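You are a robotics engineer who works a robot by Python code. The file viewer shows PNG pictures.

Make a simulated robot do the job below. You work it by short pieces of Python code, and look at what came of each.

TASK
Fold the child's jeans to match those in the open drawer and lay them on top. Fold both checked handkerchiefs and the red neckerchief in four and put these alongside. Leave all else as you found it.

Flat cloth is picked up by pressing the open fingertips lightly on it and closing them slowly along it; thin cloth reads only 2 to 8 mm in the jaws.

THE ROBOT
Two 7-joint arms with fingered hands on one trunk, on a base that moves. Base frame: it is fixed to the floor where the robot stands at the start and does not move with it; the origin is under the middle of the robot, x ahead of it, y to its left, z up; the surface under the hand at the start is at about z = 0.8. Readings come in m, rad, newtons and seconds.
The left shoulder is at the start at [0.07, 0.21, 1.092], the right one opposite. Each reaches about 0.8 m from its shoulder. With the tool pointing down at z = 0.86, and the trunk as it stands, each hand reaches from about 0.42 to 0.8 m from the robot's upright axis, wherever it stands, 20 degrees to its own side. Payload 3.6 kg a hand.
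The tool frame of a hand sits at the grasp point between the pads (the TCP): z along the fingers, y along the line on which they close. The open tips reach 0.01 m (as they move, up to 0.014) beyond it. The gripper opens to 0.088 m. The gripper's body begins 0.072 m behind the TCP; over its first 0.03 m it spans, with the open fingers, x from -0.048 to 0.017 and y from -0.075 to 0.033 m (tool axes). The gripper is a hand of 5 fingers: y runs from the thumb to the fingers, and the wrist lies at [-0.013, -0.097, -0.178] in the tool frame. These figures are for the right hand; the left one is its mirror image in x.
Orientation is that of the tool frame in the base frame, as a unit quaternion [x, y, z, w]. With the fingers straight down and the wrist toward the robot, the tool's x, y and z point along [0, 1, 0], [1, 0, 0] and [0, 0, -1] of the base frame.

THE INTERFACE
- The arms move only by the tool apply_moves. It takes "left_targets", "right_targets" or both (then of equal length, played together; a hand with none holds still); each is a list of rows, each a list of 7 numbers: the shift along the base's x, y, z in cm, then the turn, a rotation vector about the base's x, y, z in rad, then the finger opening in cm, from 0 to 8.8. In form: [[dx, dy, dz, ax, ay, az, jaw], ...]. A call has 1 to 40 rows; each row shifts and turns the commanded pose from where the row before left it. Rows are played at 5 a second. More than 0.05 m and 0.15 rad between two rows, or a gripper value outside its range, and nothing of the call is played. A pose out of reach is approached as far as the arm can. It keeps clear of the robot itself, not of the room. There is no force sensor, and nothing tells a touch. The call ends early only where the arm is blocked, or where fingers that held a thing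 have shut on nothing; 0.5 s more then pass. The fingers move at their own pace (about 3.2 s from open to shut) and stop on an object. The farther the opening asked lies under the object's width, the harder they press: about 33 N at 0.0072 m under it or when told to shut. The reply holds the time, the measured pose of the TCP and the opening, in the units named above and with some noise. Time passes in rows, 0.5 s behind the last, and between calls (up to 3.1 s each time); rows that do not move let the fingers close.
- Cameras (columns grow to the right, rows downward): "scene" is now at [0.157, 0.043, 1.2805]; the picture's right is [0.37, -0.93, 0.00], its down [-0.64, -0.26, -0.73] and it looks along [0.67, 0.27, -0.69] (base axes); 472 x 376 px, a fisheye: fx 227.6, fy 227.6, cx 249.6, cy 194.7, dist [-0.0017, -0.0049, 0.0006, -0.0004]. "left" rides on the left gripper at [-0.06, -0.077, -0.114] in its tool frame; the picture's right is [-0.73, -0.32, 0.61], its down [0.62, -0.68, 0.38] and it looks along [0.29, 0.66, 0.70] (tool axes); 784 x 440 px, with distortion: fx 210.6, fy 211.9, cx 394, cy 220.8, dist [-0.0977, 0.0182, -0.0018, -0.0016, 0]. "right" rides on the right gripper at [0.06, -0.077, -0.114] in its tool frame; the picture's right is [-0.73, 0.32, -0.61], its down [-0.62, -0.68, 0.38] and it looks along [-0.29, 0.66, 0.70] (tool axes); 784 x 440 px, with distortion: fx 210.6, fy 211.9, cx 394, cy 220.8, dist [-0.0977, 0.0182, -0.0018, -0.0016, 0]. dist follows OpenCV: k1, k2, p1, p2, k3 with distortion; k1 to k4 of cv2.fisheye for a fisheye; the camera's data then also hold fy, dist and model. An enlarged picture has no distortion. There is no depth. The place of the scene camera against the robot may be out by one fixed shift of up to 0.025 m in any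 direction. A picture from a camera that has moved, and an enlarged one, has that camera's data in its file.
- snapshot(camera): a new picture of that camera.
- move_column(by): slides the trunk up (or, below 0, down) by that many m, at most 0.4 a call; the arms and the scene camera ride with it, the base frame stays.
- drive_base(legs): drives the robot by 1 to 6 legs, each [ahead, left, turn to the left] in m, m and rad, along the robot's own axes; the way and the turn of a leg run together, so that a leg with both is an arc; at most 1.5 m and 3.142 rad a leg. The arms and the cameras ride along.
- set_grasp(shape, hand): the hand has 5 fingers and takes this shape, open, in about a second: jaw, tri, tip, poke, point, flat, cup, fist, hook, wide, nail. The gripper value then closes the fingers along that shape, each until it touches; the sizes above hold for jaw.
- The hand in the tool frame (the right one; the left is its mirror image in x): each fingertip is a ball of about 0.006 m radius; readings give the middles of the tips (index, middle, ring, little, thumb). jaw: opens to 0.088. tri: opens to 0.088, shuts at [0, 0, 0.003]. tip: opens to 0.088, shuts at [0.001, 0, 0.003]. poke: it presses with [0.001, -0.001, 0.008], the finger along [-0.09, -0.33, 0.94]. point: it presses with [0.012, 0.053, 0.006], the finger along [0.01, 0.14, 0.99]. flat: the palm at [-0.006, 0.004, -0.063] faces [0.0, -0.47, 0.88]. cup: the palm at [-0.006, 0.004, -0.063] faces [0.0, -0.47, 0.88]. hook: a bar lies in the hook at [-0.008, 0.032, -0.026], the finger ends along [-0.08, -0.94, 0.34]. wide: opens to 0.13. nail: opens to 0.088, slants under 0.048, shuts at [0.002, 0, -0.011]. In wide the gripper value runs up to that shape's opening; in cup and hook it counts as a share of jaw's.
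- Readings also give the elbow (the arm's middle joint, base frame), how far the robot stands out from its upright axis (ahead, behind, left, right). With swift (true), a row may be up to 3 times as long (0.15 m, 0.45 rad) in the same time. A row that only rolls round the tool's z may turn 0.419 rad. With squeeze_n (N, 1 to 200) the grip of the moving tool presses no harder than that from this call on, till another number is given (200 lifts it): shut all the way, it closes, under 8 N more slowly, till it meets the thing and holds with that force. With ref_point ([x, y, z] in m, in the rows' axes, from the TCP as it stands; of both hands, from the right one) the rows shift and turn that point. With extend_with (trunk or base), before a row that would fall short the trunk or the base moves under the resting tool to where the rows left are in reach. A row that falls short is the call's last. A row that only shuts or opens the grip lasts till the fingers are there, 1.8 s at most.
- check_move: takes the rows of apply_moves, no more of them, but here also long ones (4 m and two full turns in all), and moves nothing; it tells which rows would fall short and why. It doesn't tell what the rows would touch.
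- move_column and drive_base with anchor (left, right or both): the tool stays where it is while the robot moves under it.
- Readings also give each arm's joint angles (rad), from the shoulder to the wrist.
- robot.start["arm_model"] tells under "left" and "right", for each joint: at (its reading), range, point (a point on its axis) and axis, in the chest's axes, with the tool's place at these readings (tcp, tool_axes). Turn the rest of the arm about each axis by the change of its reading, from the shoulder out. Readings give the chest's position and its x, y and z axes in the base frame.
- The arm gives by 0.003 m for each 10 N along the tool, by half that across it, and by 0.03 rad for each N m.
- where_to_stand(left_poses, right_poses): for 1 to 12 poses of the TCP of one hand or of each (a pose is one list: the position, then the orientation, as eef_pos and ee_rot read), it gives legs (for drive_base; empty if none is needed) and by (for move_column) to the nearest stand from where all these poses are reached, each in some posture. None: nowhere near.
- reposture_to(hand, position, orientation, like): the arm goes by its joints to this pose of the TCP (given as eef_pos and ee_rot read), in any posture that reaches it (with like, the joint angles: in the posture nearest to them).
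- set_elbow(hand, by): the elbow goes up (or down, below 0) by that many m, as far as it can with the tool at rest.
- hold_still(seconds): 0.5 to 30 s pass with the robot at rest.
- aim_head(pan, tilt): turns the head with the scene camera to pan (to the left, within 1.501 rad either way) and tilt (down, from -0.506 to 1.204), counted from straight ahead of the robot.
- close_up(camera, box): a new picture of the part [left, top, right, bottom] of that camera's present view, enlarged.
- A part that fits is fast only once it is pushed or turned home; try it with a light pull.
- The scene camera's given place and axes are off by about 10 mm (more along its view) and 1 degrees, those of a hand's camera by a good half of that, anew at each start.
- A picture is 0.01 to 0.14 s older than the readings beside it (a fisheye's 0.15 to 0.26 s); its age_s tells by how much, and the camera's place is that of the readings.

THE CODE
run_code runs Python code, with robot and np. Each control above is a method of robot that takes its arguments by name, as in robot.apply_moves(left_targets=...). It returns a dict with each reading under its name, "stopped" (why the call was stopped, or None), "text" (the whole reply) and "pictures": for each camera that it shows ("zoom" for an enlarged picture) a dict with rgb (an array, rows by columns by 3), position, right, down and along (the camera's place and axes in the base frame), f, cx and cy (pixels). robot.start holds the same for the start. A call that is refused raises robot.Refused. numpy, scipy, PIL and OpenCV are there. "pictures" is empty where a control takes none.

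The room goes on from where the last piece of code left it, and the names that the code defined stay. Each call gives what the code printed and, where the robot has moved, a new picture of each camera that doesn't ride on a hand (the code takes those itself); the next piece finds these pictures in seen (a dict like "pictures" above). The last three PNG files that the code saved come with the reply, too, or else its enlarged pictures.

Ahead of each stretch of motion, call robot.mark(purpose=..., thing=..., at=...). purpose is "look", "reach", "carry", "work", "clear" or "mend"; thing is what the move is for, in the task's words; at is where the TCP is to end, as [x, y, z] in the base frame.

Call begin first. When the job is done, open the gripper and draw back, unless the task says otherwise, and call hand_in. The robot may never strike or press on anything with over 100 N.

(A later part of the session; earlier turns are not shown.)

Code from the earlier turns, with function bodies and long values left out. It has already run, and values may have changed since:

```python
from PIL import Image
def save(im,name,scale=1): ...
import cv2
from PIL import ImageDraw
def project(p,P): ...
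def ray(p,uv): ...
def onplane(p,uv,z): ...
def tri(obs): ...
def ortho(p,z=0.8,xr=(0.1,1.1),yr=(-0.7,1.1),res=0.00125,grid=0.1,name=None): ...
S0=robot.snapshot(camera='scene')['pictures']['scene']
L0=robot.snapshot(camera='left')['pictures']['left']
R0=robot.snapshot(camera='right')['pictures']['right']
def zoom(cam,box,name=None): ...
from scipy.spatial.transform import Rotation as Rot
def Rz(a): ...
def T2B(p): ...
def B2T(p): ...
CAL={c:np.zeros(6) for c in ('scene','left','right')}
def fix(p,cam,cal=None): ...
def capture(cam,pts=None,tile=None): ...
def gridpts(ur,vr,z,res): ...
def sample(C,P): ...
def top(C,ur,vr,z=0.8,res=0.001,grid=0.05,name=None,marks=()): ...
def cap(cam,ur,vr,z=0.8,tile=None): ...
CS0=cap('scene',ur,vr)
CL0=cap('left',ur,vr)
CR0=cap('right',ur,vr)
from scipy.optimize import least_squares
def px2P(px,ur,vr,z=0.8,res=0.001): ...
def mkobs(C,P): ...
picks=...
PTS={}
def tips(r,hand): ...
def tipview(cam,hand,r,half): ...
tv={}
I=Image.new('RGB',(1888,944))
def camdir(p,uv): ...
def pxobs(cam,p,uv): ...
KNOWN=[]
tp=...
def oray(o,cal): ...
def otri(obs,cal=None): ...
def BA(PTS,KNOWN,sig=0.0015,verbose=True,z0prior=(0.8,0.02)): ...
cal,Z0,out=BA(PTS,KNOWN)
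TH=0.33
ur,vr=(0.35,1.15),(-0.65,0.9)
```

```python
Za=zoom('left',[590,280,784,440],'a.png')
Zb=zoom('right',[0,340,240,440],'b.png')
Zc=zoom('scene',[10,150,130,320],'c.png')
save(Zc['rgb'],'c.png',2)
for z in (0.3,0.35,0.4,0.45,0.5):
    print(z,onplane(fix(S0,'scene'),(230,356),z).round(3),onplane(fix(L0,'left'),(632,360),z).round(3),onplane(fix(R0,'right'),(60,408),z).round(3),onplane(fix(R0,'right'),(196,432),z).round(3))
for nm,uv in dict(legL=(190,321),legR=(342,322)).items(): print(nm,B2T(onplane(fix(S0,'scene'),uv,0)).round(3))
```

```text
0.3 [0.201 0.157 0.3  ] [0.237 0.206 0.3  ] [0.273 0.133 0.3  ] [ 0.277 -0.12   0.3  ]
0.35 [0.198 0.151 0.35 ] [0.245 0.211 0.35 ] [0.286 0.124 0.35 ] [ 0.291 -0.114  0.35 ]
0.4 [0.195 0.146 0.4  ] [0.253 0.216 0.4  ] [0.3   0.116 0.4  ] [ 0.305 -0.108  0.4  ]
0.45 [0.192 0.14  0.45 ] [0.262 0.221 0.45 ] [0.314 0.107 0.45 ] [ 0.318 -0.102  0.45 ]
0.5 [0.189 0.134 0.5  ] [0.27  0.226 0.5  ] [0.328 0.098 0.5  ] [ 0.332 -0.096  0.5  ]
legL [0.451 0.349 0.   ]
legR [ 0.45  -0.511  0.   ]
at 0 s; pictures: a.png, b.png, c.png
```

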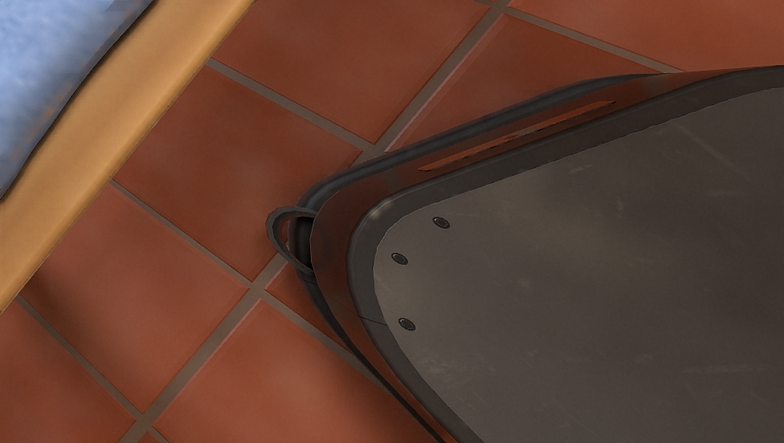

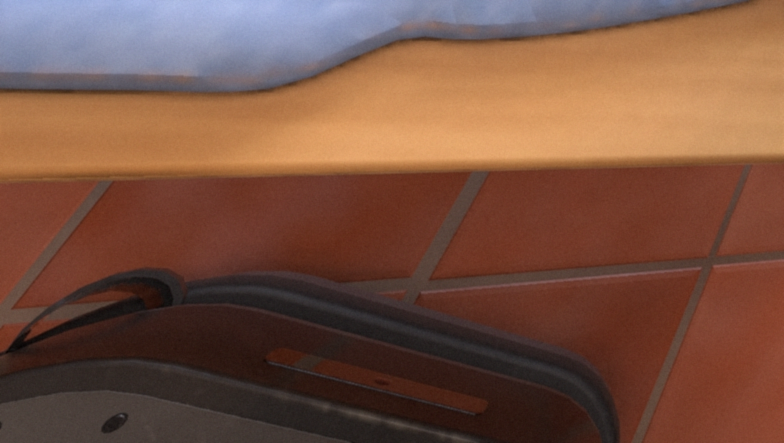

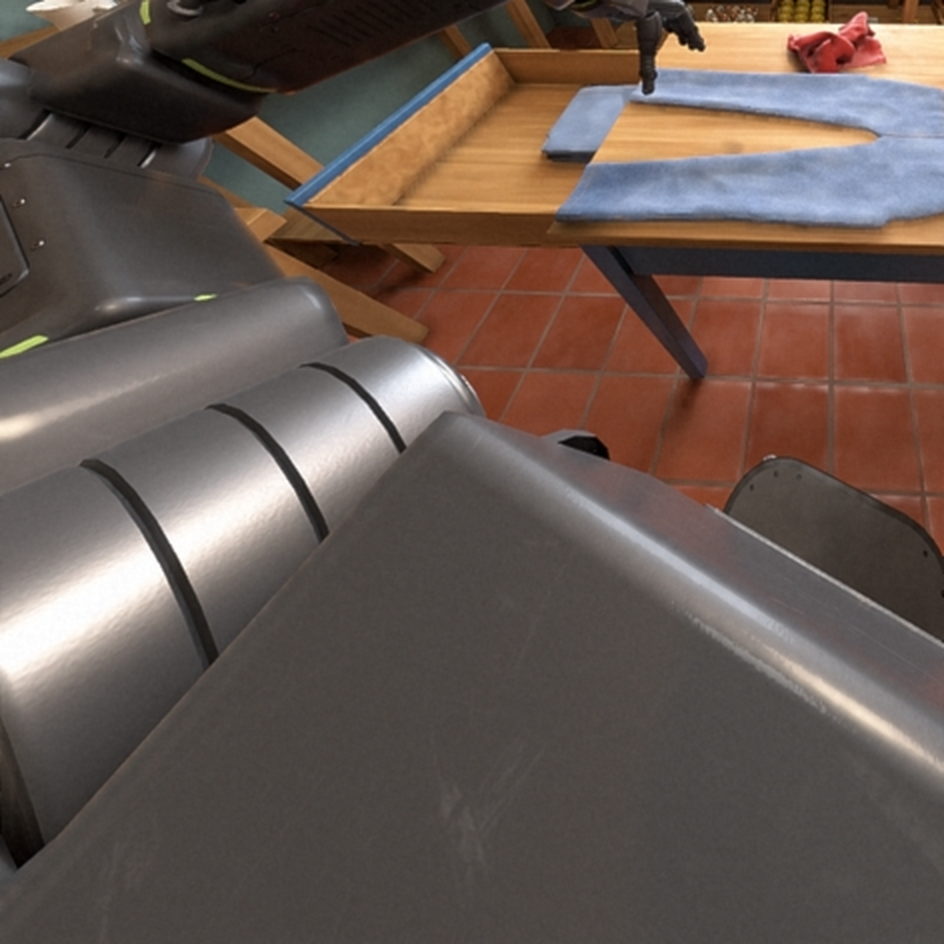

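```python
for uv in ((428,335),(440,265)): print(B2T(onplane(fix(Zc,'scene'),np.array(uv)/2,0)).round(3))
AM=robot.start['arm_model']
def rodr(a,t):
    K=np.array([[0,-a[2],a[1]],[a[2],0,-a[0]],[-a[1],a[0],0]]); return np.eye(3)+np.sin(t)*K+(1-np.cos(t))*K@K
class Arm:
    def __init__(s,m):
        s.q0=np.array(m['at']); s.rng=np.array(m['range']); s.p=np.array(m['point']); a=np.array(m['axis']); s.a=a/np.linalg.norm(a,axis=1)[:,None]
        s.tcp=np.array(m['tcp']); R=np.array(m['tool_axes']).T; U,_,V=np.linalg.svd(R); s.R=U@V
    def fk(s,q):
        R=np.eye(3); t=np.zeros(3); P=[];A=[]
        for i in range(7):
            P.append(R@s.p[i]+t); A.append(R@s.a[i])
            Ri=rodr(s.a[i],q[i]-s.q0[i]); t=t+R@(s.p[i]-Ri@s.p[i]); R=R@Ri
        return R@s.tcp+t,R@s.R,np.array(P),np.array(A)
    def ik(s,p,R,q,it=60,center=0.0):
        q=np.array(q,float); mid=s.rng.mean(1); half=(s.rng[:,1]-s.rng[:,0])/2
        for k in range(it):
            x,Rm,P,A=s.fk(q); e=np.r_[p-x,0.3*Rot.from_matrix(R@Rm.T).as_rotvec()]
            if np.linalg.norm(e)<2e-4 and (center==0 or k>15): break
            J=np.r_[np.cross(A,x-P).T,0.3*A.T]; free=np.ones(7)
            for _ in range(3):
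                Jf=J*free; Ji=Jf.T@np.linalg.inv(Jf@Jf.T+1e-4*np.eye(6)); dq=Ji@e
                if center and k<15:
                    g=-((q-mid)/half)**7/half; dq=dq+center*(np.eye(7)-Ji@Jf)@(g*free)
                hit=((q+dq<s.rng[:,0])|(q+dq>s.rng[:,1]))&(free>0)&((q<=s.rng[:,0]+1e-6)|(q>=s.rng[:,1]-1e-6))
                if not hit.any(): break
                free[hit]=0
            dq*=min(1,0.3/max(np.abs(dq).max(),1e-9)); q=np.clip(q+dq,s.rng[:,0],s.rng[:,1])
        x,Rm,P,A=s.fk(q); err=np.linalg.norm(np.r_[p-x,0.3*Rot.from_matrix(R@Rm.T).as_rotvec()])
        return q,err,np.minimum(q-s.rng[:,0],s.rng[:,1]-q),P
ARM={h:Arm(AM[h]) for h in('left','right')}
R0d=np.array([[0,1,0],[1,0,0],[0,0,-1.]]).T
def ori(yaw=0,pitch=0,roll=0):
    """table-frame tool orientation; yaw 0: tool y along +u; pitch>0: fingertips swing toward the tool's +y side; roll>0: tips swing to the left of that"""
    return Rz(np.radians(yaw))@Rot.from_euler('y',-pitch,degrees=True).as_matrix()@Rot.from_euler('x',roll,degrees=True).as_matrix()@R0d
QS={h:np.array(robot.start[h+'_joint angles']) for h in ARM}
def simpath(h,stand,poses,q=None,n=6,show=True):
    """stand=(u,v,heading deg,chest z); poses: list of (pos,R) in table frame"""
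    q=QS[h].copy() if q is None else q; A=ARM[h]; Rb=Rz(np.radians(stand[2])); c=np.array([stand[0],stand[1],stand[3]])
    x,Rm,_,_=A.fk(q); out=[]
    for p,R in poses:
        p1=Rb.T@(np.array(p)-c); R1=Rb.T@R; rv=Rot.from_matrix(R1@Rm.T).as_rotvec(); worst=0
        for t in np.linspace(0,1,n+1)[1:]:
            q,err,mg,P=A.ik(x+(p1-x)*t,Rot.from_rotvec(rv*t).as_matrix()@Rm,q,center=0.1); worst=max(worst,err)
        x,Rm=p1,R1; el=Rb@P[3]+c
        out.append((err,worst,mg.min(),q.copy(),el))
        if show: print(h,np.round(p,3),'err %.3f worst %.3f margin %.2f j%d'%(err,worst,mg.min(),mg.argmin()+1),q.round(2),'elbow',el.round(2))
    return out
for st in [(0.10,0.06,0,1.092),(0.14,0.06,0,1.092),(0.14,0.06,0,1.17)]:
    print(st)
    simpath('left',st,[((0.47,0.35,0.805),ori()),((0.635,0.35,0.95),ori()),((0.81,0.35,0.82),ori(0,-15)),((0.77,0.37,0.82),ori(-90)),((0.77,-0.02,0.84),ori(-90))])
    simpath('right',st,[((0.50,-0.2,0.805),ori()),((0.635,-0.2,0.92),ori()),((0.78,-0.2,0.82),ori(0,-15)),((0.71,-0.25,0.82),ori(90)),((0.71,0.16,0.86),ori(90))])
```

```text
[0.52  1.222 0.   ]
[0.746 1.358 0.   ]
(0.1, 0.06, 0, 1.092)
left [0.47  0.35  0.805] err 0.000 worst 0.000 margin 0.04 j4 [ 1.59  1.56 -2.08  2.47  0.53 -0.98  1.26] elbow [0.2  0.58 1.08]
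left [0.635 0.35  0.95 ] err 0.000 worst 0.000 margin 0.28 j6 [ 1.8   1.18 -1.74  1.95  1.2  -1.13  0.87] elbow [0.31 0.54 1.12]
left [0.81 0.35 0.82] err 0.008 worst 0.008 margin 0.28 j4 [ 1.45  0.31 -1.68  0.32  1.68 -1.04  0.01] elbow [0.47 0.33 1.06]
left [0.77 0.37 0.82] err 0.062 worst 0.062 margin 0.00 j6 [ 1.41  0.35 -1.45  0.08  2.14 -1.41 -1.88] elbow [0.46 0.35 1.05]
left [ 0.77 -0.02  0.84] err 0.050 worst 0.050 margin 0.05 j4 [ 1.43 -0.26 -1.54  0.08  2.16 -1.25 -1.37] elbow [0.45 0.16 1.05]
right [ 0.5   -0.2    0.805] err 0.000 worst 0.000 margin 0.10 j4 [ 1.7   1.35 -2.17  2.42 -2.6   1.04 -1.73] elbow [ 0.26 -0.45  1.09]
right [ 0.635 -0.2    0.92 ] err 0.000 worst 0.000 margin 0.33 j6 [ 1.82  1.11 -1.86  1.98 -2.03  1.08 -2.12] elbow [ 0.33 -0.41  1.12]
right [ 0.78 -0.2   0.82] err 0.000 worst 0.000 margin 0.21 j7 [ 1.52  0.49 -1.8   0.8  -1.56  1.   -2.79] elbow [ 0.45 -0.27  1.07]
right [ 0.71 -0.25  0.82] err 0.198 worst 0.198 margin 0.00 j3 [ 1.82  0.83 -2.57  1.64 -2.31 -0.11 -3.  ] elbow [ 0.38 -0.37  1.12]
right [0.71 0.16 0.86] err 0.072 worst 0.072 margin 0.00 j3 [ 1.44 -0.28 -2.57  0.03 -2.86 -1.27 -1.49] elbow [ 0.45 -0.05  1.03]
(0.14, 0.06, 0, 1.092)
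left [0.47  0.35  0.805] err 0.019 worst 0.019 margin 0.00 j4 [ 1.54  1.66 -2.09  2.51  0.5  -0.93  1.22] elbow [0.21 0.58 1.08]
left [0.635 0.35  0.95 ] err 0.000 worst 0.008 margin 0.23 j6 [ 1.78  1.29 -1.69  2.11  1.17 -1.18  0.91] elbow [0.32 0.56 1.11]
left [0.81 0.35 0.82] err 0.000 worst 0.000 margin 0.40 j6 [ 1.5   0.58 -1.74  0.86  1.54 -1.01  0.32] elbow [0.48 0.41 1.07]
left [0.77 0.37 0.82] err 0.015 worst 0.015 margin 0.00 j5 [ 1.53  0.48 -2.25  0.39  2.86 -1.41 -1.88] elbow [0.49 0.39 1.06]
left [ 0.77 -0.02  0.84] err 0.011 worst 0.011 margin 0.08 j4 [ 1.44 -0.27 -1.63  0.11  2.23 -1.24 -1.34] elbow [0.49 0.16 1.05]
right [ 0.5   -0.2    0.805] err 0.008 worst 0.008 margin 0.00 j4 [ 1.68  1.44 -2.21  2.51 -2.67  1.06 -1.73] elbow [ 0.27 -0.45  1.08]
right [ 0.635 -0.2    0.92 ] err 0.000 worst 0.000 margin 0.28 j6 [ 1.82  1.2  -1.84  2.15 -2.07  1.14 -2.07] elbow [ 0.34 -0.43  1.12]
right [ 0.78 -0.2   0.82] err 0.000 worst 0.000 margin 0.42 j7 [ 1.57  0.66 -1.85  1.15 -1.66  0.99 -2.58] elbow [ 0.47 -0.32  1.09]
right [ 0.71 -0.25  0.82] err 0.085 worst 0.156 margin 0.00 j3 [ 1.47  0.51 -2.57  0.4  -2.86 -1.41 -2.08] elbow [ 0.48 -0.29  1.04]
right [0.71 0.16 0.86] err 0.022 worst 0.090 margin 0.00 j3 [ 1.91 -0.12 -2.57  1.06 -2.86 -0.7  -1.5 ] elbow [ 0.5  -0.1   1.17]
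(0.14, 0.06, 0, 1.17)
left [0.47  0.35  0.805] err 0.000 worst 0.000 margin 0.10 j4 [ 1.32  1.5  -2.19  2.41  0.08 -0.9   1.57] elbow [0.25 0.57 1.14]
left [0.635 0.35  0.95 ] err 0.000 worst 0.000 margin 0.37 j6 [ 1.55  1.29 -1.7   2.11  0.96 -1.04  1.01] elbow [0.32 0.56 1.17]
left [0.81 0.35 0.82] err 0.000 worst 0.000 margin 0.51 j6 [ 1.32  0.49 -1.64  0.67  1.49 -0.91  0.23] elbow [0.48 0.39 1.1 ]
left [0.77 0.37 0.82] err 0.030 worst 0.030 margin 0.03 j6 [ 1.23  0.47 -1.29  0.33  1.99 -1.38 -1.84] elbow [0.48 0.38 1.08]
left [ 0.77 -0.02  0.84] err 0.029 worst 0.029 margin 0.28 j2 [ 1.26 -0.13 -1.41  0.39  1.91 -1.09 -1.26] elbow [0.5  0.2  1.08]
right [ 0.5   -0.2    0.805] err 0.000 worst 0.000 margin 0.00 j5 [-0.29  1.02 -0.29  2.38 -2.86  1.15 -2.24] elbow [ 0.19 -0.41  1.  ]
right [ 0.635 -0.2    0.92 ] err 0.000 worst 0.000 margin 0.14 j6 [ 0.77  1.11 -0.89  2.12 -2.38  1.28 -2.23] elbow [ 0.33 -0.42  1.07]
right [ 0.78 -0.2   0.82] err 0.000 worst 0.000 margin 0.35 j7 [ 1.22  0.6  -1.45  1.02 -1.96  1.02 -2.65] elbow [ 0.46 -0.3   1.08]
right [ 0.71 -0.25  0.82] err 0.055 worst 0.140 margin 0.00 j3 [ 1.27  0.43 -2.57  0.2  -2.86 -1.41 -2.13] elbow [ 0.47 -0.27  1.06]
right [0.71 0.16 0.86] err 0.103 worst 0.103 margin 0.00 j3 [ 1.34 -0.25 -2.57  0.03 -2.86 -1.41 -1.57] elbow [ 0.49 -0.06  1.08]
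at 0 s; pictures: none, as the robot has not moved
```

```python
def summ(o): return ' '.join('%.0f/%.2f'%(w*1000,m) for e,w,m,q,el in o)
for cz in (1.092,1.17,1.24):
  for bu in (0.08,0.11,0.14):
    st=(bu,0.06,0,cz)
    a=simpath('left',st,[((0.80,0.34,0.805),ori(0,0)),((0.6,0.34,0.93),ori(-5,10)),((0.46,0.34,0.83),ori(-10,25)),((0.5,0.36,0.82),ori(-90)),((0.52,-0.02,0.84),ori(-90))],show=False)
    b=simpath('right',st,[((0.76,-0.2,0.805),ori(5)),((0.635,-0.2,0.92),ori(5,10)),((0.51,-0.2,0.83),ori(5,25)),((0.565,-0.24,0.82),ori(70)),((0.565,0.16,0.86),ori(70))],show=False)
    print(st,'L',summ(a),' R',summ(b))
st=(0.11,0.06,0,1.17)
print('flipped right')
qf=QS['right'].copy(); qf[4]+=np.pi; qf[5]*=-1; qf[6]+=np.pi
print(ARM['right'].fk(qf)[0],ARM['right'].fk(QS['right'])[0])
simpath('right',st,[((0.76,-0.2,0.805),ori(5)),((0.635,-0.2,0.92),ori(5,10)),((0.51,-0.2,0.83),ori(5,25)),((0.565,-0.24,0.82),ori(90)),((0.565,0.16,0.86),ori(90))],q=qf);
simpath('right',st,[((0.76,-0.2,0.805),ori(5)),((0.635,-0.2,0.92),ori(5,10)),((0.51,-0.2,0.83),ori(5,25)),((0.565,-0.24,0.82),ori(70)),((0.565,0.16,0.86),ori(70))]);
```

```text
(0.08, 0.06, 0, 1.092) L 0/0.72 0/0.39 3/0.00 0/0.12 0/0.38  R 0/0.48 0/0.49 0/0.00 115/0.00 83/0.04
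(0.11, 0.06, 0, 1.092) L 0/0.67 0/0.27 19/0.00 0/0.22 94/0.00  R 0/0.57 0/0.38 6/0.00 0/0.05 108/0.00
(0.14, 0.06, 0, 1.092) L 0/0.64 0/0.16 34/0.00 11/0.51 88/0.00  R 0/0.55 0/0.27 25/0.00 4/0.07 101/0.00
(0.08, 0.06, 0, 1.17) L 0/0.49 0/0.42 0/0.19 0/0.54 0/0.25  R 0/0.46 0/0.39 0/0.00 95/0.00 67/0.09
(0.11, 0.06, 0, 1.17) L 0/0.67 0/0.31 0/0.13 0/0.41 0/0.17  R 0/0.55 0/0.34 1/0.00 89/0.00 59/0.36
(0.14, 0.06, 0, 1.17) L 0/0.63 0/0.21 0/0.09 0/0.50 0/0.06  R 0/0.54 0/0.29 2/0.00 85/0.00 52/0.49
(0.08, 0.06, 0, 1.24) L 30/0.37 0/0.52 0/0.41 0/0.44 0/0.39  R 0/0.26 0/0.19 9/0.00 37/0.00 28/0.00
(0.11, 0.06, 0, 1.24) L 0/0.51 0/0.41 0/0.36 0/0.46 0/0.32  R 0/0.52 0/0.13 10/0.00 41/0.00 29/0.18
(0.14, 0.06, 0, 1.24) L 0/0.61 0/0.31 0/0.32 61/0.48 0/0.05  R 0/0.53 0/0.07 12/0.00 43/0.00 29/0.37
flipped right
[ 0.57623688 -0.06995323 -0.04789874] [ 0.57617201 -0.07001827 -0.04786868]
right [ 0.76  -0.2    0.805] err 0.000 worst 0.000 margin 0.61 j3 [ 1.41  0.68 -1.96  1.2   1.11 -0.54  0.81] elbow [ 0.43 -0.32  1.12]
right [ 0.635 -0.2    0.92 ] err 0.000 worst 0.000 margin 0.43 j4 [ 1.43  1.21 -1.73  2.08  0.62 -0.88  1.17] elbow [ 0.31 -0.43  1.15]
right [ 0.51 -0.2   0.83] err 0.000 worst 0.000 margin 0.18 j4 [ 0.82  1.38 -1.74  2.33 -0.53 -0.95  1.86] elbow [ 0.24 -0.45  1.11]
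right [ 0.565 -0.24   0.82 ] err 0.000 worst 0.000 margin 0.46 j6 [ 1.35  1.13 -1.83  1.52  2.23 -0.96 -1.54] elbow [ 0.33 -0.42  1.13]
right [0.565 0.16  0.86 ] err 0.000 worst 0.000 margin 0.65 j2 [ 1.41  0.25 -1.79  1.52  1.67 -0.7  -0.4 ] elbow [ 0.48 -0.2   1.12]
right [ 0.76  -0.2    0.805] err 0.000 worst 0.000 margin 0.55 j3 [ 1.44  0.67 -2.01  1.2  -2.01  0.51 -2.31] elbow [ 0.43 -0.32  1.13]
right [ 0.635 -0.2    0.92 ] err 0.000 worst 0.000 margin 0.34 j5 [ 1.48  1.2  -1.78  2.08 -2.52  0.87 -1.95] elbow [ 0.31 -0.43  1.15]
right [ 0.51 -0.2   0.83] err 0.001 worst 0.001 margin 0.00 j5 [-0.52  0.38  0.12  2.33 -2.86  0.73 -3.  ] elbow [ 0.06 -0.27  0.91]
right [ 0.565 -0.24   0.82 ] err 0.089 worst 0.089 margin 0.00 j3 [ 1.79  1.07 -2.57  1.94 -2.18  0.14 -3.  ] elbow [ 0.34 -0.41  1.18]
right [0.565 0.16  0.86 ] err 0.000 worst 0.059 margin 0.36 j7 [ 1.68  0.17 -2.14  1.67 -1.84  0.4  -2.64] elbow [ 0.48 -0.18  1.19]
at 0 s; pictures: none, as the robot has not moved
```

```python
from scipy.interpolate import PchipInterpolator
ST={}
def upd(r):
    for k,v in r.items():
        if k not in('pictures','text'): ST[k]=v
    return r
upd(robot.start)
def pose(h):
    return B2T(ST[h+'_eef_pos']), Rz(-TH)@Rot.from_quat(ST[h+'_ee_rot']).as_matrix()
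def stand():
    x,y,a=ST['robot x, y, heading']; t=B2T([x,y,0]); return (t[0],t[1],np.degrees(a-TH),ST['chest position'][2])
def leg_to(u,v,hd,frm=None):
    s=frm or stand(); a=np.radians(hd-s[2]); d=Rz(-np.radians(s[2]))[:2,:2]@np.array([u-s[0],v-s[1]])
    if abs(a)>1e-4:
        V=np.array([[np.sin(a),-(1-np.cos(a))],[1-np.cos(a),np.sin(a)]])/a; d=np.linalg.solve(V,d)
    return [float(d[0]),float(d[1]),float(a)]
def ypr(R):
    e=Rot.from_matrix(R@R0d.T).as_euler('ZYX',degrees=True); return np.array([e[0],-e[1],e[2]])
def rep(r=None):
    if r is not None and r.get('stopped'): print('STOPPED',r['stopped'])
    for h in('left','right'):
        p,R=pose(h); print(h,p.round(4),ypr(R).round(1),'w',ST[h+'_width'],'q',np.round(ST[h+'_joint angles'],2),'elbow',B2T(ST[h+'_elbow']).round(2))
    print('stand',np.round(stand(),3),'t',ST['clock'])
def mark(purpose,thing,atT): robot.mark(purpose=purpose,thing=thing,at=[float(x) for x in T2B(atT)])
mark('reach',"child's jeans",(0.80,0.34,0.80))
r=upd(robot.move_column(by=0.09)); print(r['text'][:200])
r=upd(robot.drive_base(legs=[leg_to(0.105,0.06,0)])); print(r['text'])
r=upd(robot.aim_head(pan=0.0,tilt=0.85))
rep(r)
```

```text
clock: 1.7
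left_eef_pos: [0.4494, 0.3491, 1.0979]
left_ee_rot: [0.707, 0.707, -0.002, -0.001]
left_width: 0.0876
left_shape: jaw
left_fingertips: [[-0.0044, 0.049, 0.0021], [0.0091, 0.0499, 0.0029], [
clock: 3.6
left_eef_pos: [0.396, 0.5659, 1.0979]
left_ee_rot: [0.584, 0.812, -0.003, -0.001]
left_width: 0.0876
left_shape: jaw
left_fingertips: [[-0.0044, 0.049, 0.0021], [0.0091, 0.0499, 0.0029], [0.0232, 0.0503, -0.0004], [0.0366, 0.0486, -0.0165], [-0.0001, -0.0496, 0.0009]]
left_joint angles: [2.512, 1.496, -2.203, 2.164, 1.396, -1.279, 0.688]
left_elbow: [0.022, 0.614, 1.209]
right_eef_pos: [0.6527, 0.2132, 1.1302]
right_ee_rot: [0.584, 0.812, -0.002, 0.0]
right_width: 0.0876
right_shape: jaw
right_fingertips: [[0.0054, 0.0478, 0.0025], [-0.0092, 0.0498, 0.0031], [-0.0226, 0.0491, 0.0007], [-0.036, 0.0478, -0.0161], [-0.0001, -0.0503, 0.0007]]
right_joint angles: [2.15, 0.457, -1.946, 1.642, -1.665, 1.173, -1.927]
right_elbow: [0.482, -0.114, 1.33]
trunk travel left (down, up): [-0.718, 0.222]
robot x, y, heading: [0.0786, 0.0925, 0.323]
stands out: [0.65, 0.27, 0.58, 0.39]
chest position: [0.0828, 0.0944, 1.1816]
chest axes: [[0.9482, 0.3177, -0.0034], [-0.3177, 0.9482, -0.0023], [0.0025, 0.0033, 1.0]]
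head pan, tilt: [0.38, 0.756]
left [0.5571 0.4058 1.099 ] [-0.4 -0.2 -0.1] w 0.0876 q [ 2.51  1.5  -2.2   2.17  1.4  -1.28  0.69] elbow [0.22 0.57 1.21]
right [ 0.6856 -0.0114  1.1309] [-0.4 -0.1 -0.1] w 0.0876 q [ 2.15  0.46 -1.95  1.64 -1.67  1.17 -1.92] elbow [ 0.42 -0.26  1.33]
stand [ 0.104  0.062 -0.401  1.182] t 4.8
at 5 s; pictures: scene
```

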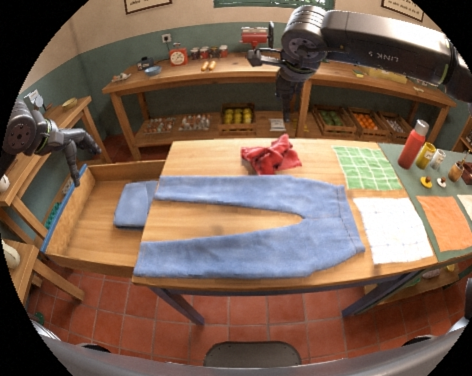

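```python
ur,vr=(0.35,1.15),(-0.65,0.9)
CS1=cap('scene',ur,vr); CL1=cap('left',ur,vr); CR1=cap('right',ur,vr)
top(CS1,ur,vr,z=Z0,name='a.png');top(CL1,ur,vr,z=Z0,name='b.png');top(CR1,ur,vr,z=Z0,name='c.png')
```

```text
at 5 s; pictures: a.png, b.png, c.png
```

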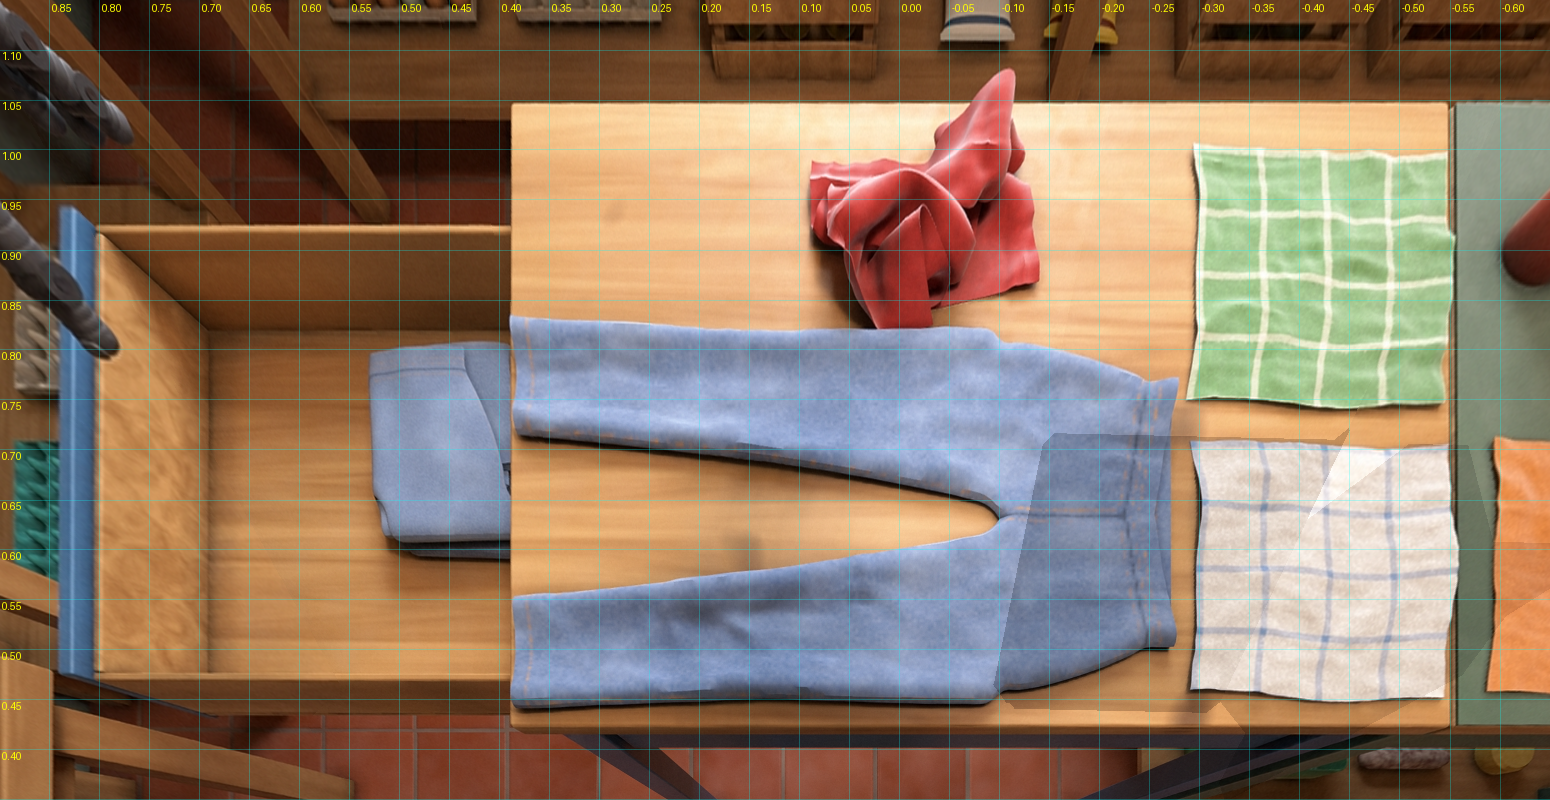

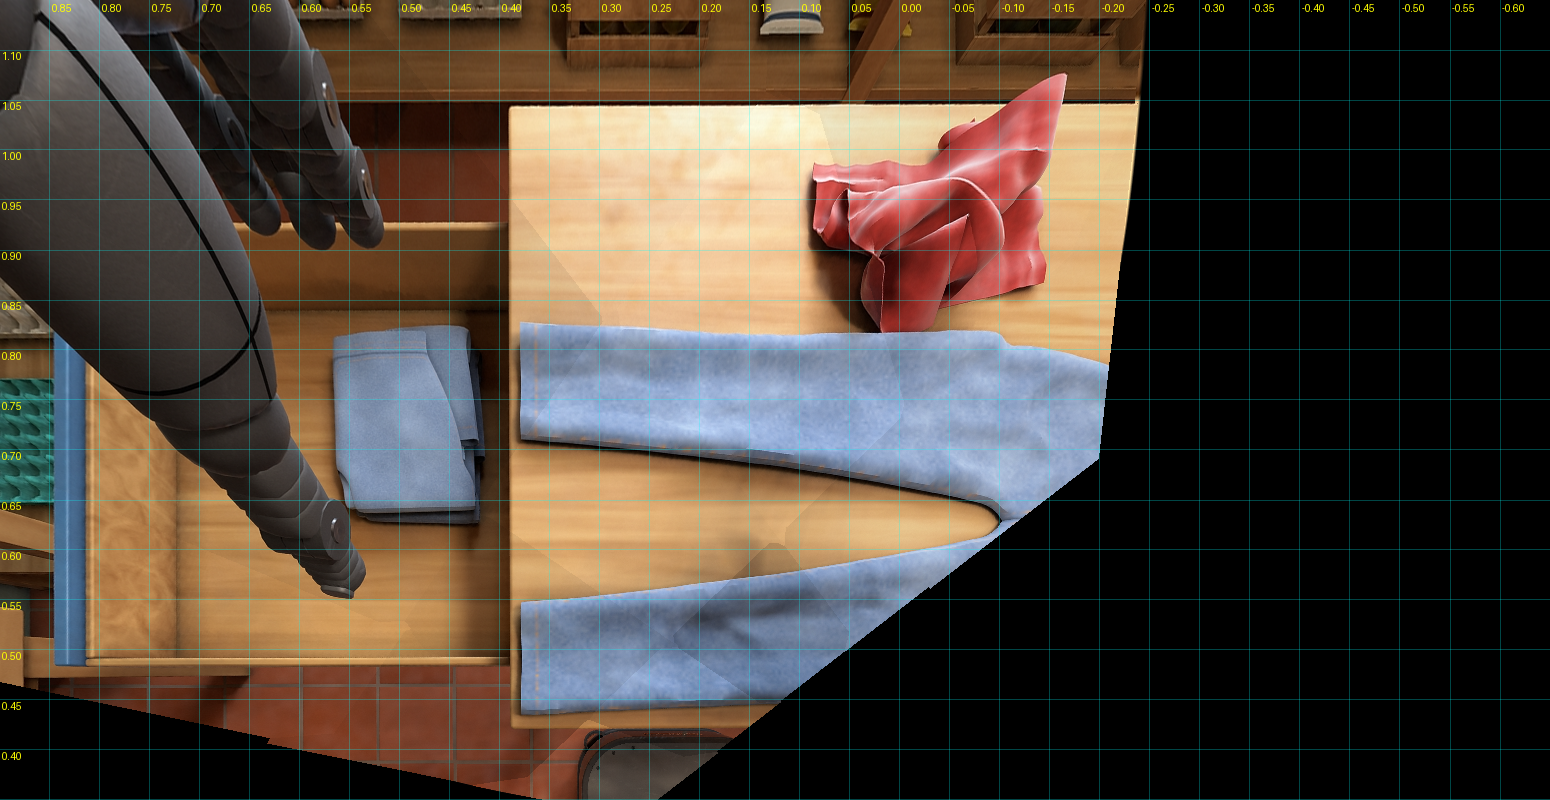

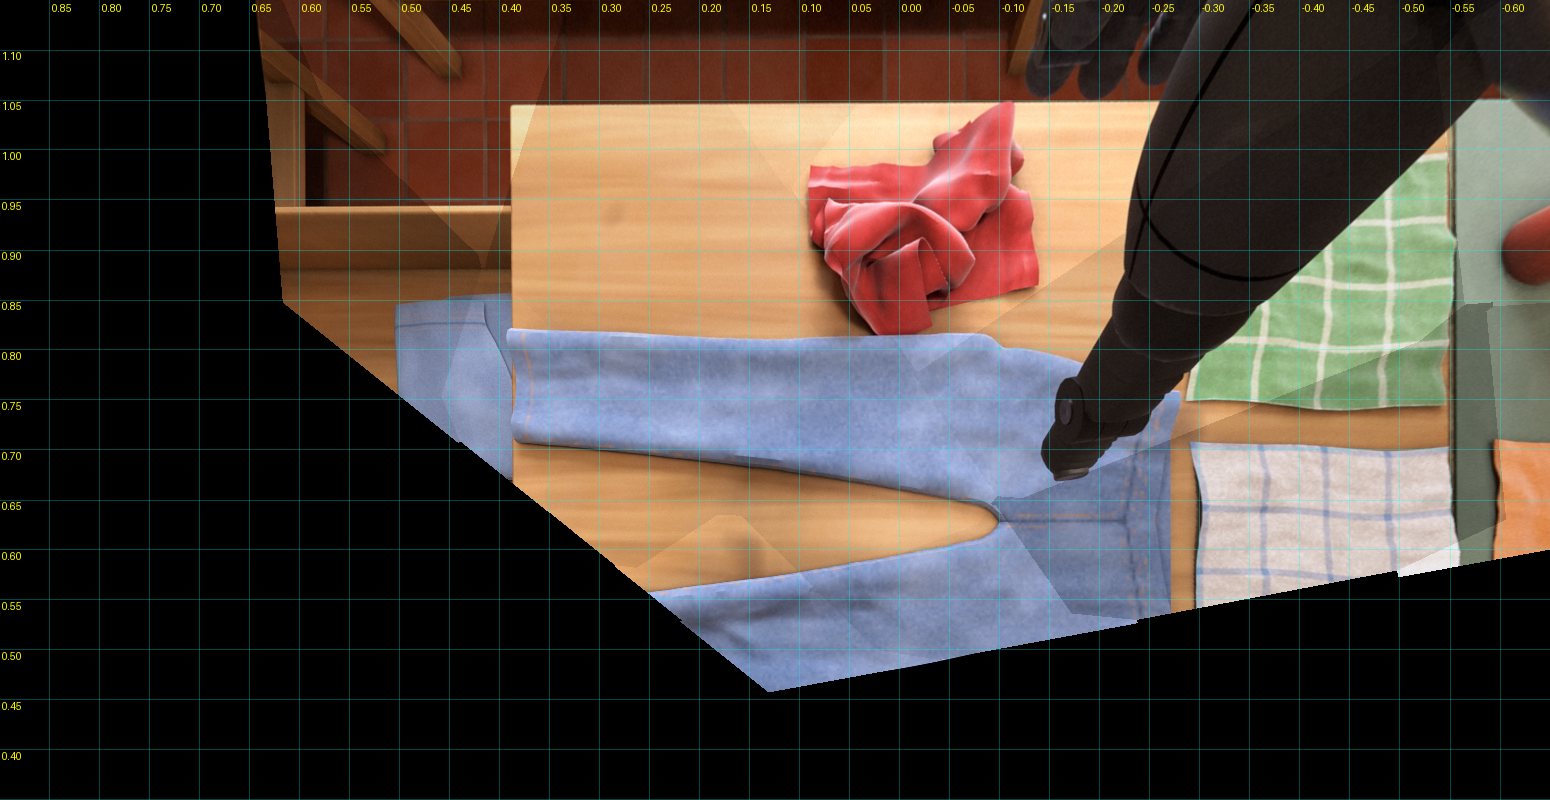

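```python
def look(cam,ptsT,pad=0.15,name=None,scale=2,gamma=1.0):
    full=robot.snapshot(camera=cam)['pictures'][cam]; H,W=full['rgb'].shape[:2]
    U=project(fix(full,cam),T2B(np.array(ptsT))); lo=U.min(0); hi=U.max(0); m=(hi-lo).max()*pad+2
    box=[int(max(0,lo[0]-m)),int(max(0,lo[1]-m)),int(min(W,hi[0]+m)),int(min(H,hi[1]+m))]
    z=robot.close_up(camera=cam,box=box)['pictures']['zoom']
    if name:
        im=z['rgb'] if gamma==1 else (255*(z['rgb']/255.)**gamma).astype(np.uint8)
        save(im,name,scale)
    return z
Zr1=look('left',[(0.65,0.44,0.68),(0.9,0.44,0.68),(0.9,0.62,0.7),(0.65,0.62,0.68)],name='a.png',gamma=0.7)
Zr2=look('left',[(0.66,0.44,0.68),(0.80,0.44,0.68),(0.66,0.5,0.68)],name='b.png',gamma=0.6)
Zr3=look('scene',[(0.65,0.44,0.68),(0.9,0.44,0.68),(0.9,0.62,0.7),(0.65,0.62,0.68)],name='c.png',gamma=0.7,scale=2.5)
```

```text
at 5 s; pictures: a.png, b.png, c.png
```

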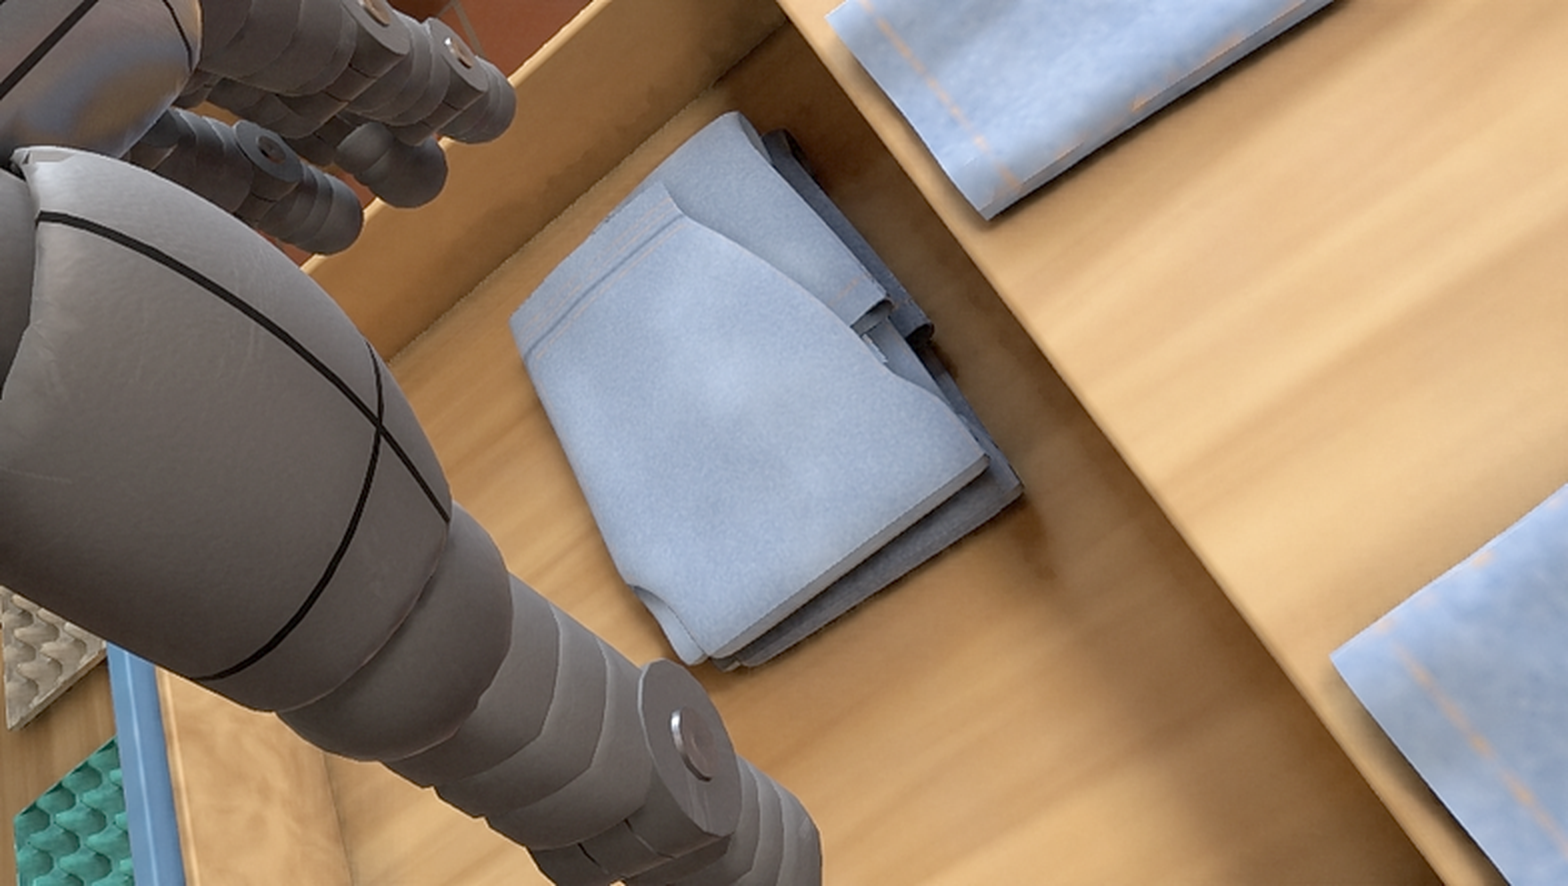

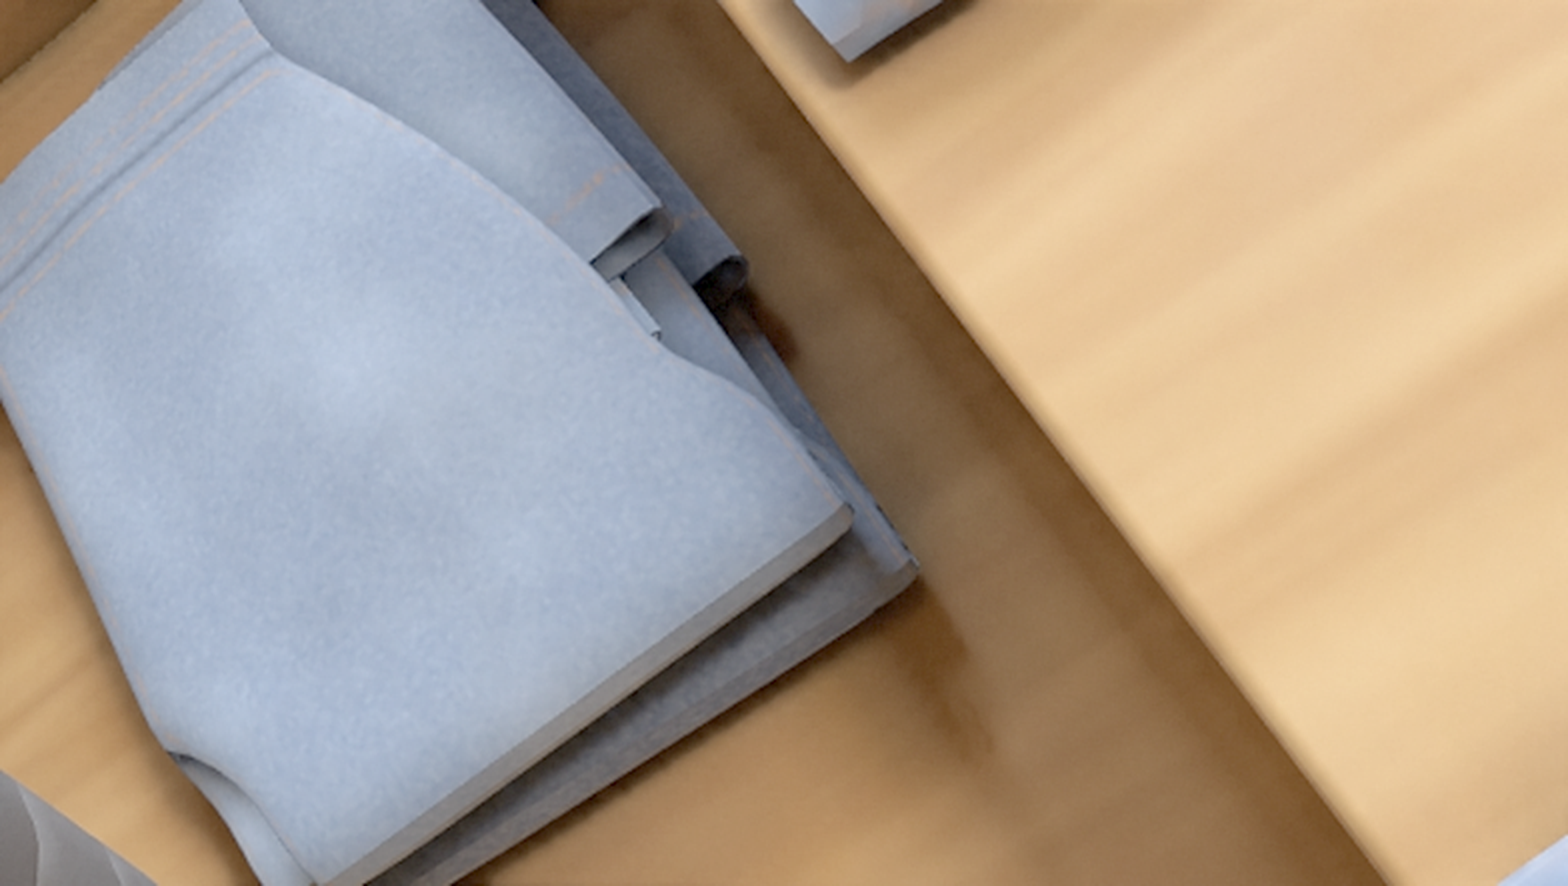

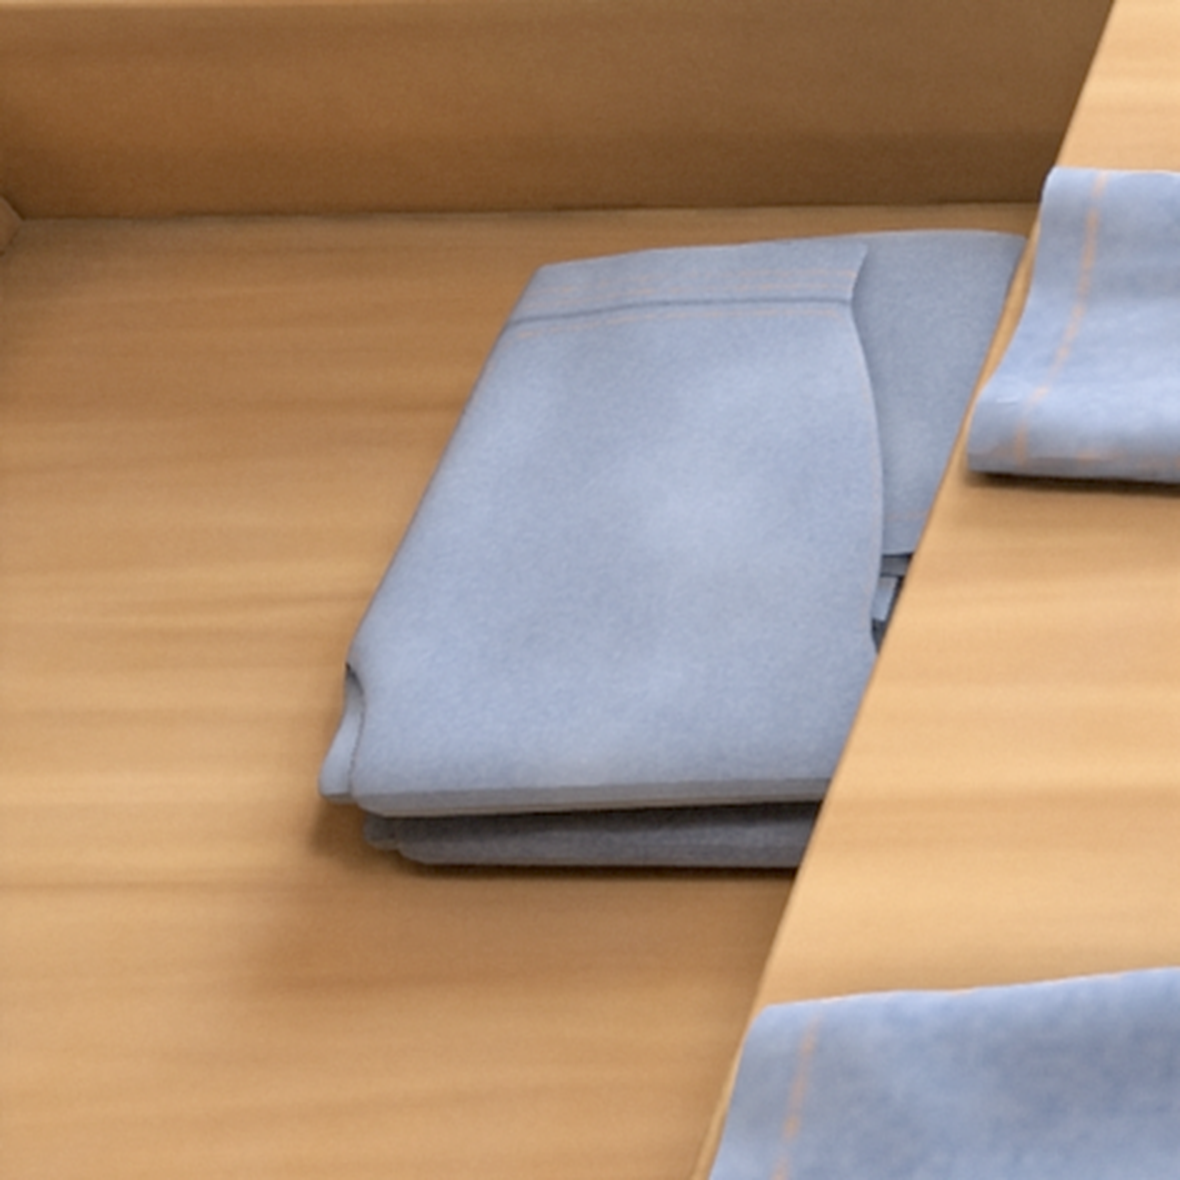

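```python
new={
't_fl':((512,104),(509,107),(511,106),0.0),
't_nl':((511,724),(512,726),None,0.0),
't_fr':((1449,103),None,None,0.0),
'knot':((614,211),(612,213),(614,213),0.0),
'r_c':((1039,282),(1044,282),(1038,288),None),
'r_c2':((812,161),(814,163),(810,165),None),
'g_nl':((1186,398),None,(1186,400),0.003),
'g23':((1325,340),None,(1325,342),0.003),
'g11':((1263,214),None,None,0.003),
'w11':((1264,509),None,(1267,512),0.003),
'w12':((1263,573),None,(1266,576),0.003),
'w_fl':((1190,440),None,(1190,442),0.003),
'ref_fl':((371,353),(335,337),(396,305),None),
'ref_wr':((464,346),(426,330),(485,301),None),
'ref_notch':((374,495),(337,470),None,None),
'dr_floor_fl':((209,329),None,None,None),
'dr_top_fl':((101,235),None,None,None),
'dr_top_nl':((98,672),(90,658),None,None),
'ref_nl2':((384,535),(349,507),None,None),
}
for k,(a,b,c,dz) in new.items():
    o=[mkobs(C,px2P(px,ur,vr,z=Z0)) for C,px in ((CS1,a),(CL1,b),(CR1,c)) if px is not None]
    PTS.setdefault(k,dict(obs=[],dz=dz))['obs']+=o
PTS.pop('ref_nl',None)
cal,Z0n,out=BA(PTS,KNOWN)
CAL.update(cal); Z0=Z0n
for n,(X,e) in out.items(): print(n,B2T(X).round(3),(np.array(e)*1000).round(1))
zt=out['ref_fl'][0][2]
top(CL1,(0.42,1.02),(0.33,0.93),z=zt,res=0.0007,name='a.png')
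top(CS1,(0.42,1.02),(0.33,0.93),z=out['dr_floor_fl'][0][2],res=0.0007,name='b.png')
top(CL1,(0.42,1.02),(0.33,0.93),z=out['dr_floor_fl'][0][2],res=0.0007,name='c.png')
```

```text
z0 0.79732482907948 +- 0.0016778342454493705 cost 36.24225838957374
scene [-0.0037  0.0019  0.0126 -0.0044  0.014  -0.0046]
left [ 0.0008  0.      0.0048 -0.0004  0.0007 -0.0003]
right [-0.0001 -0.0094  0.002   0.0052  0.0019  0.0087]
g_nl [ 0.749 -0.283  0.799] [0.7 0.6 0.7 0.9]
g_fl [ 1.001 -0.288  0.802] [0.3 1.  1. ]
w_fl [ 0.708 -0.287  0.799] [0.3 0.8 0.9 0.6 0.7]
w_nl [ 0.46  -0.286  0.802] [1.3 1.1]
r_c [ 0.859 -0.134  0.805] [0.6 0.6 0.5 0.7 1.2 1.3]
t_fr [ 1.048 -0.546  0.797] [0.9 0.8 1. ]
t_nr [ 0.426 -0.549  0.796] [1.1 1.3]
g11 [ 0.932 -0.358  0.8  ] [1.6 0.3 1.2 0.7]
g23 [ 0.804 -0.419  0.8  ] [1.2 2.  2.3 2.2 2. ]
w11 [ 0.64  -0.36   0.802] [0.6 1.9 0.6 1.2 1.8]
w12 [ 0.576 -0.359  0.802] [0.7 1.2 0.6 1.  1.2]
r_loop [ 0.877 -0.012  0.852] [0.9 0.6 0.5]
r_peak [ 0.986 -0.085  0.861] [3.3 1.6 1.9]
ref_fl [0.904 0.623 0.685] [0.6 0.5 0.7 0.8 0.5]
ref_notch [0.736 0.62  0.682] [4.9 5.7 1.4 2.6]
dr_floor_fl [0.976 0.866 0.642] [0.7 0.6 0.5]
dr_top_fl [0.986 0.883 0.737] [1.9 2.1 1.6]
cuff [0.548 0.386 0.802] [0.9 0.9]
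seam [ 0.627 -0.22   0.806] [0.5 1.3 1.3]
t_fl [1.044 0.39  0.797] [0.7 0.8 0.2]
t_nl [0.424 0.388 0.797] [0. 0.]
knot [0.937 0.287 0.797] [0.4 0.5 0.3]
r_c2 [0.98  0.09  0.803] [0.6 0.2 0.6]
ref_wr [0.905 0.506 0.693] [0.7 0.4 1.1]
dr_top_nl [0.494 0.861 0.752] [0.7 0.7]
ref_nl2 [0.687 0.606 0.685] [0.8 0.8]
at 5 s; pictures: a.png, b.png, c.png
```

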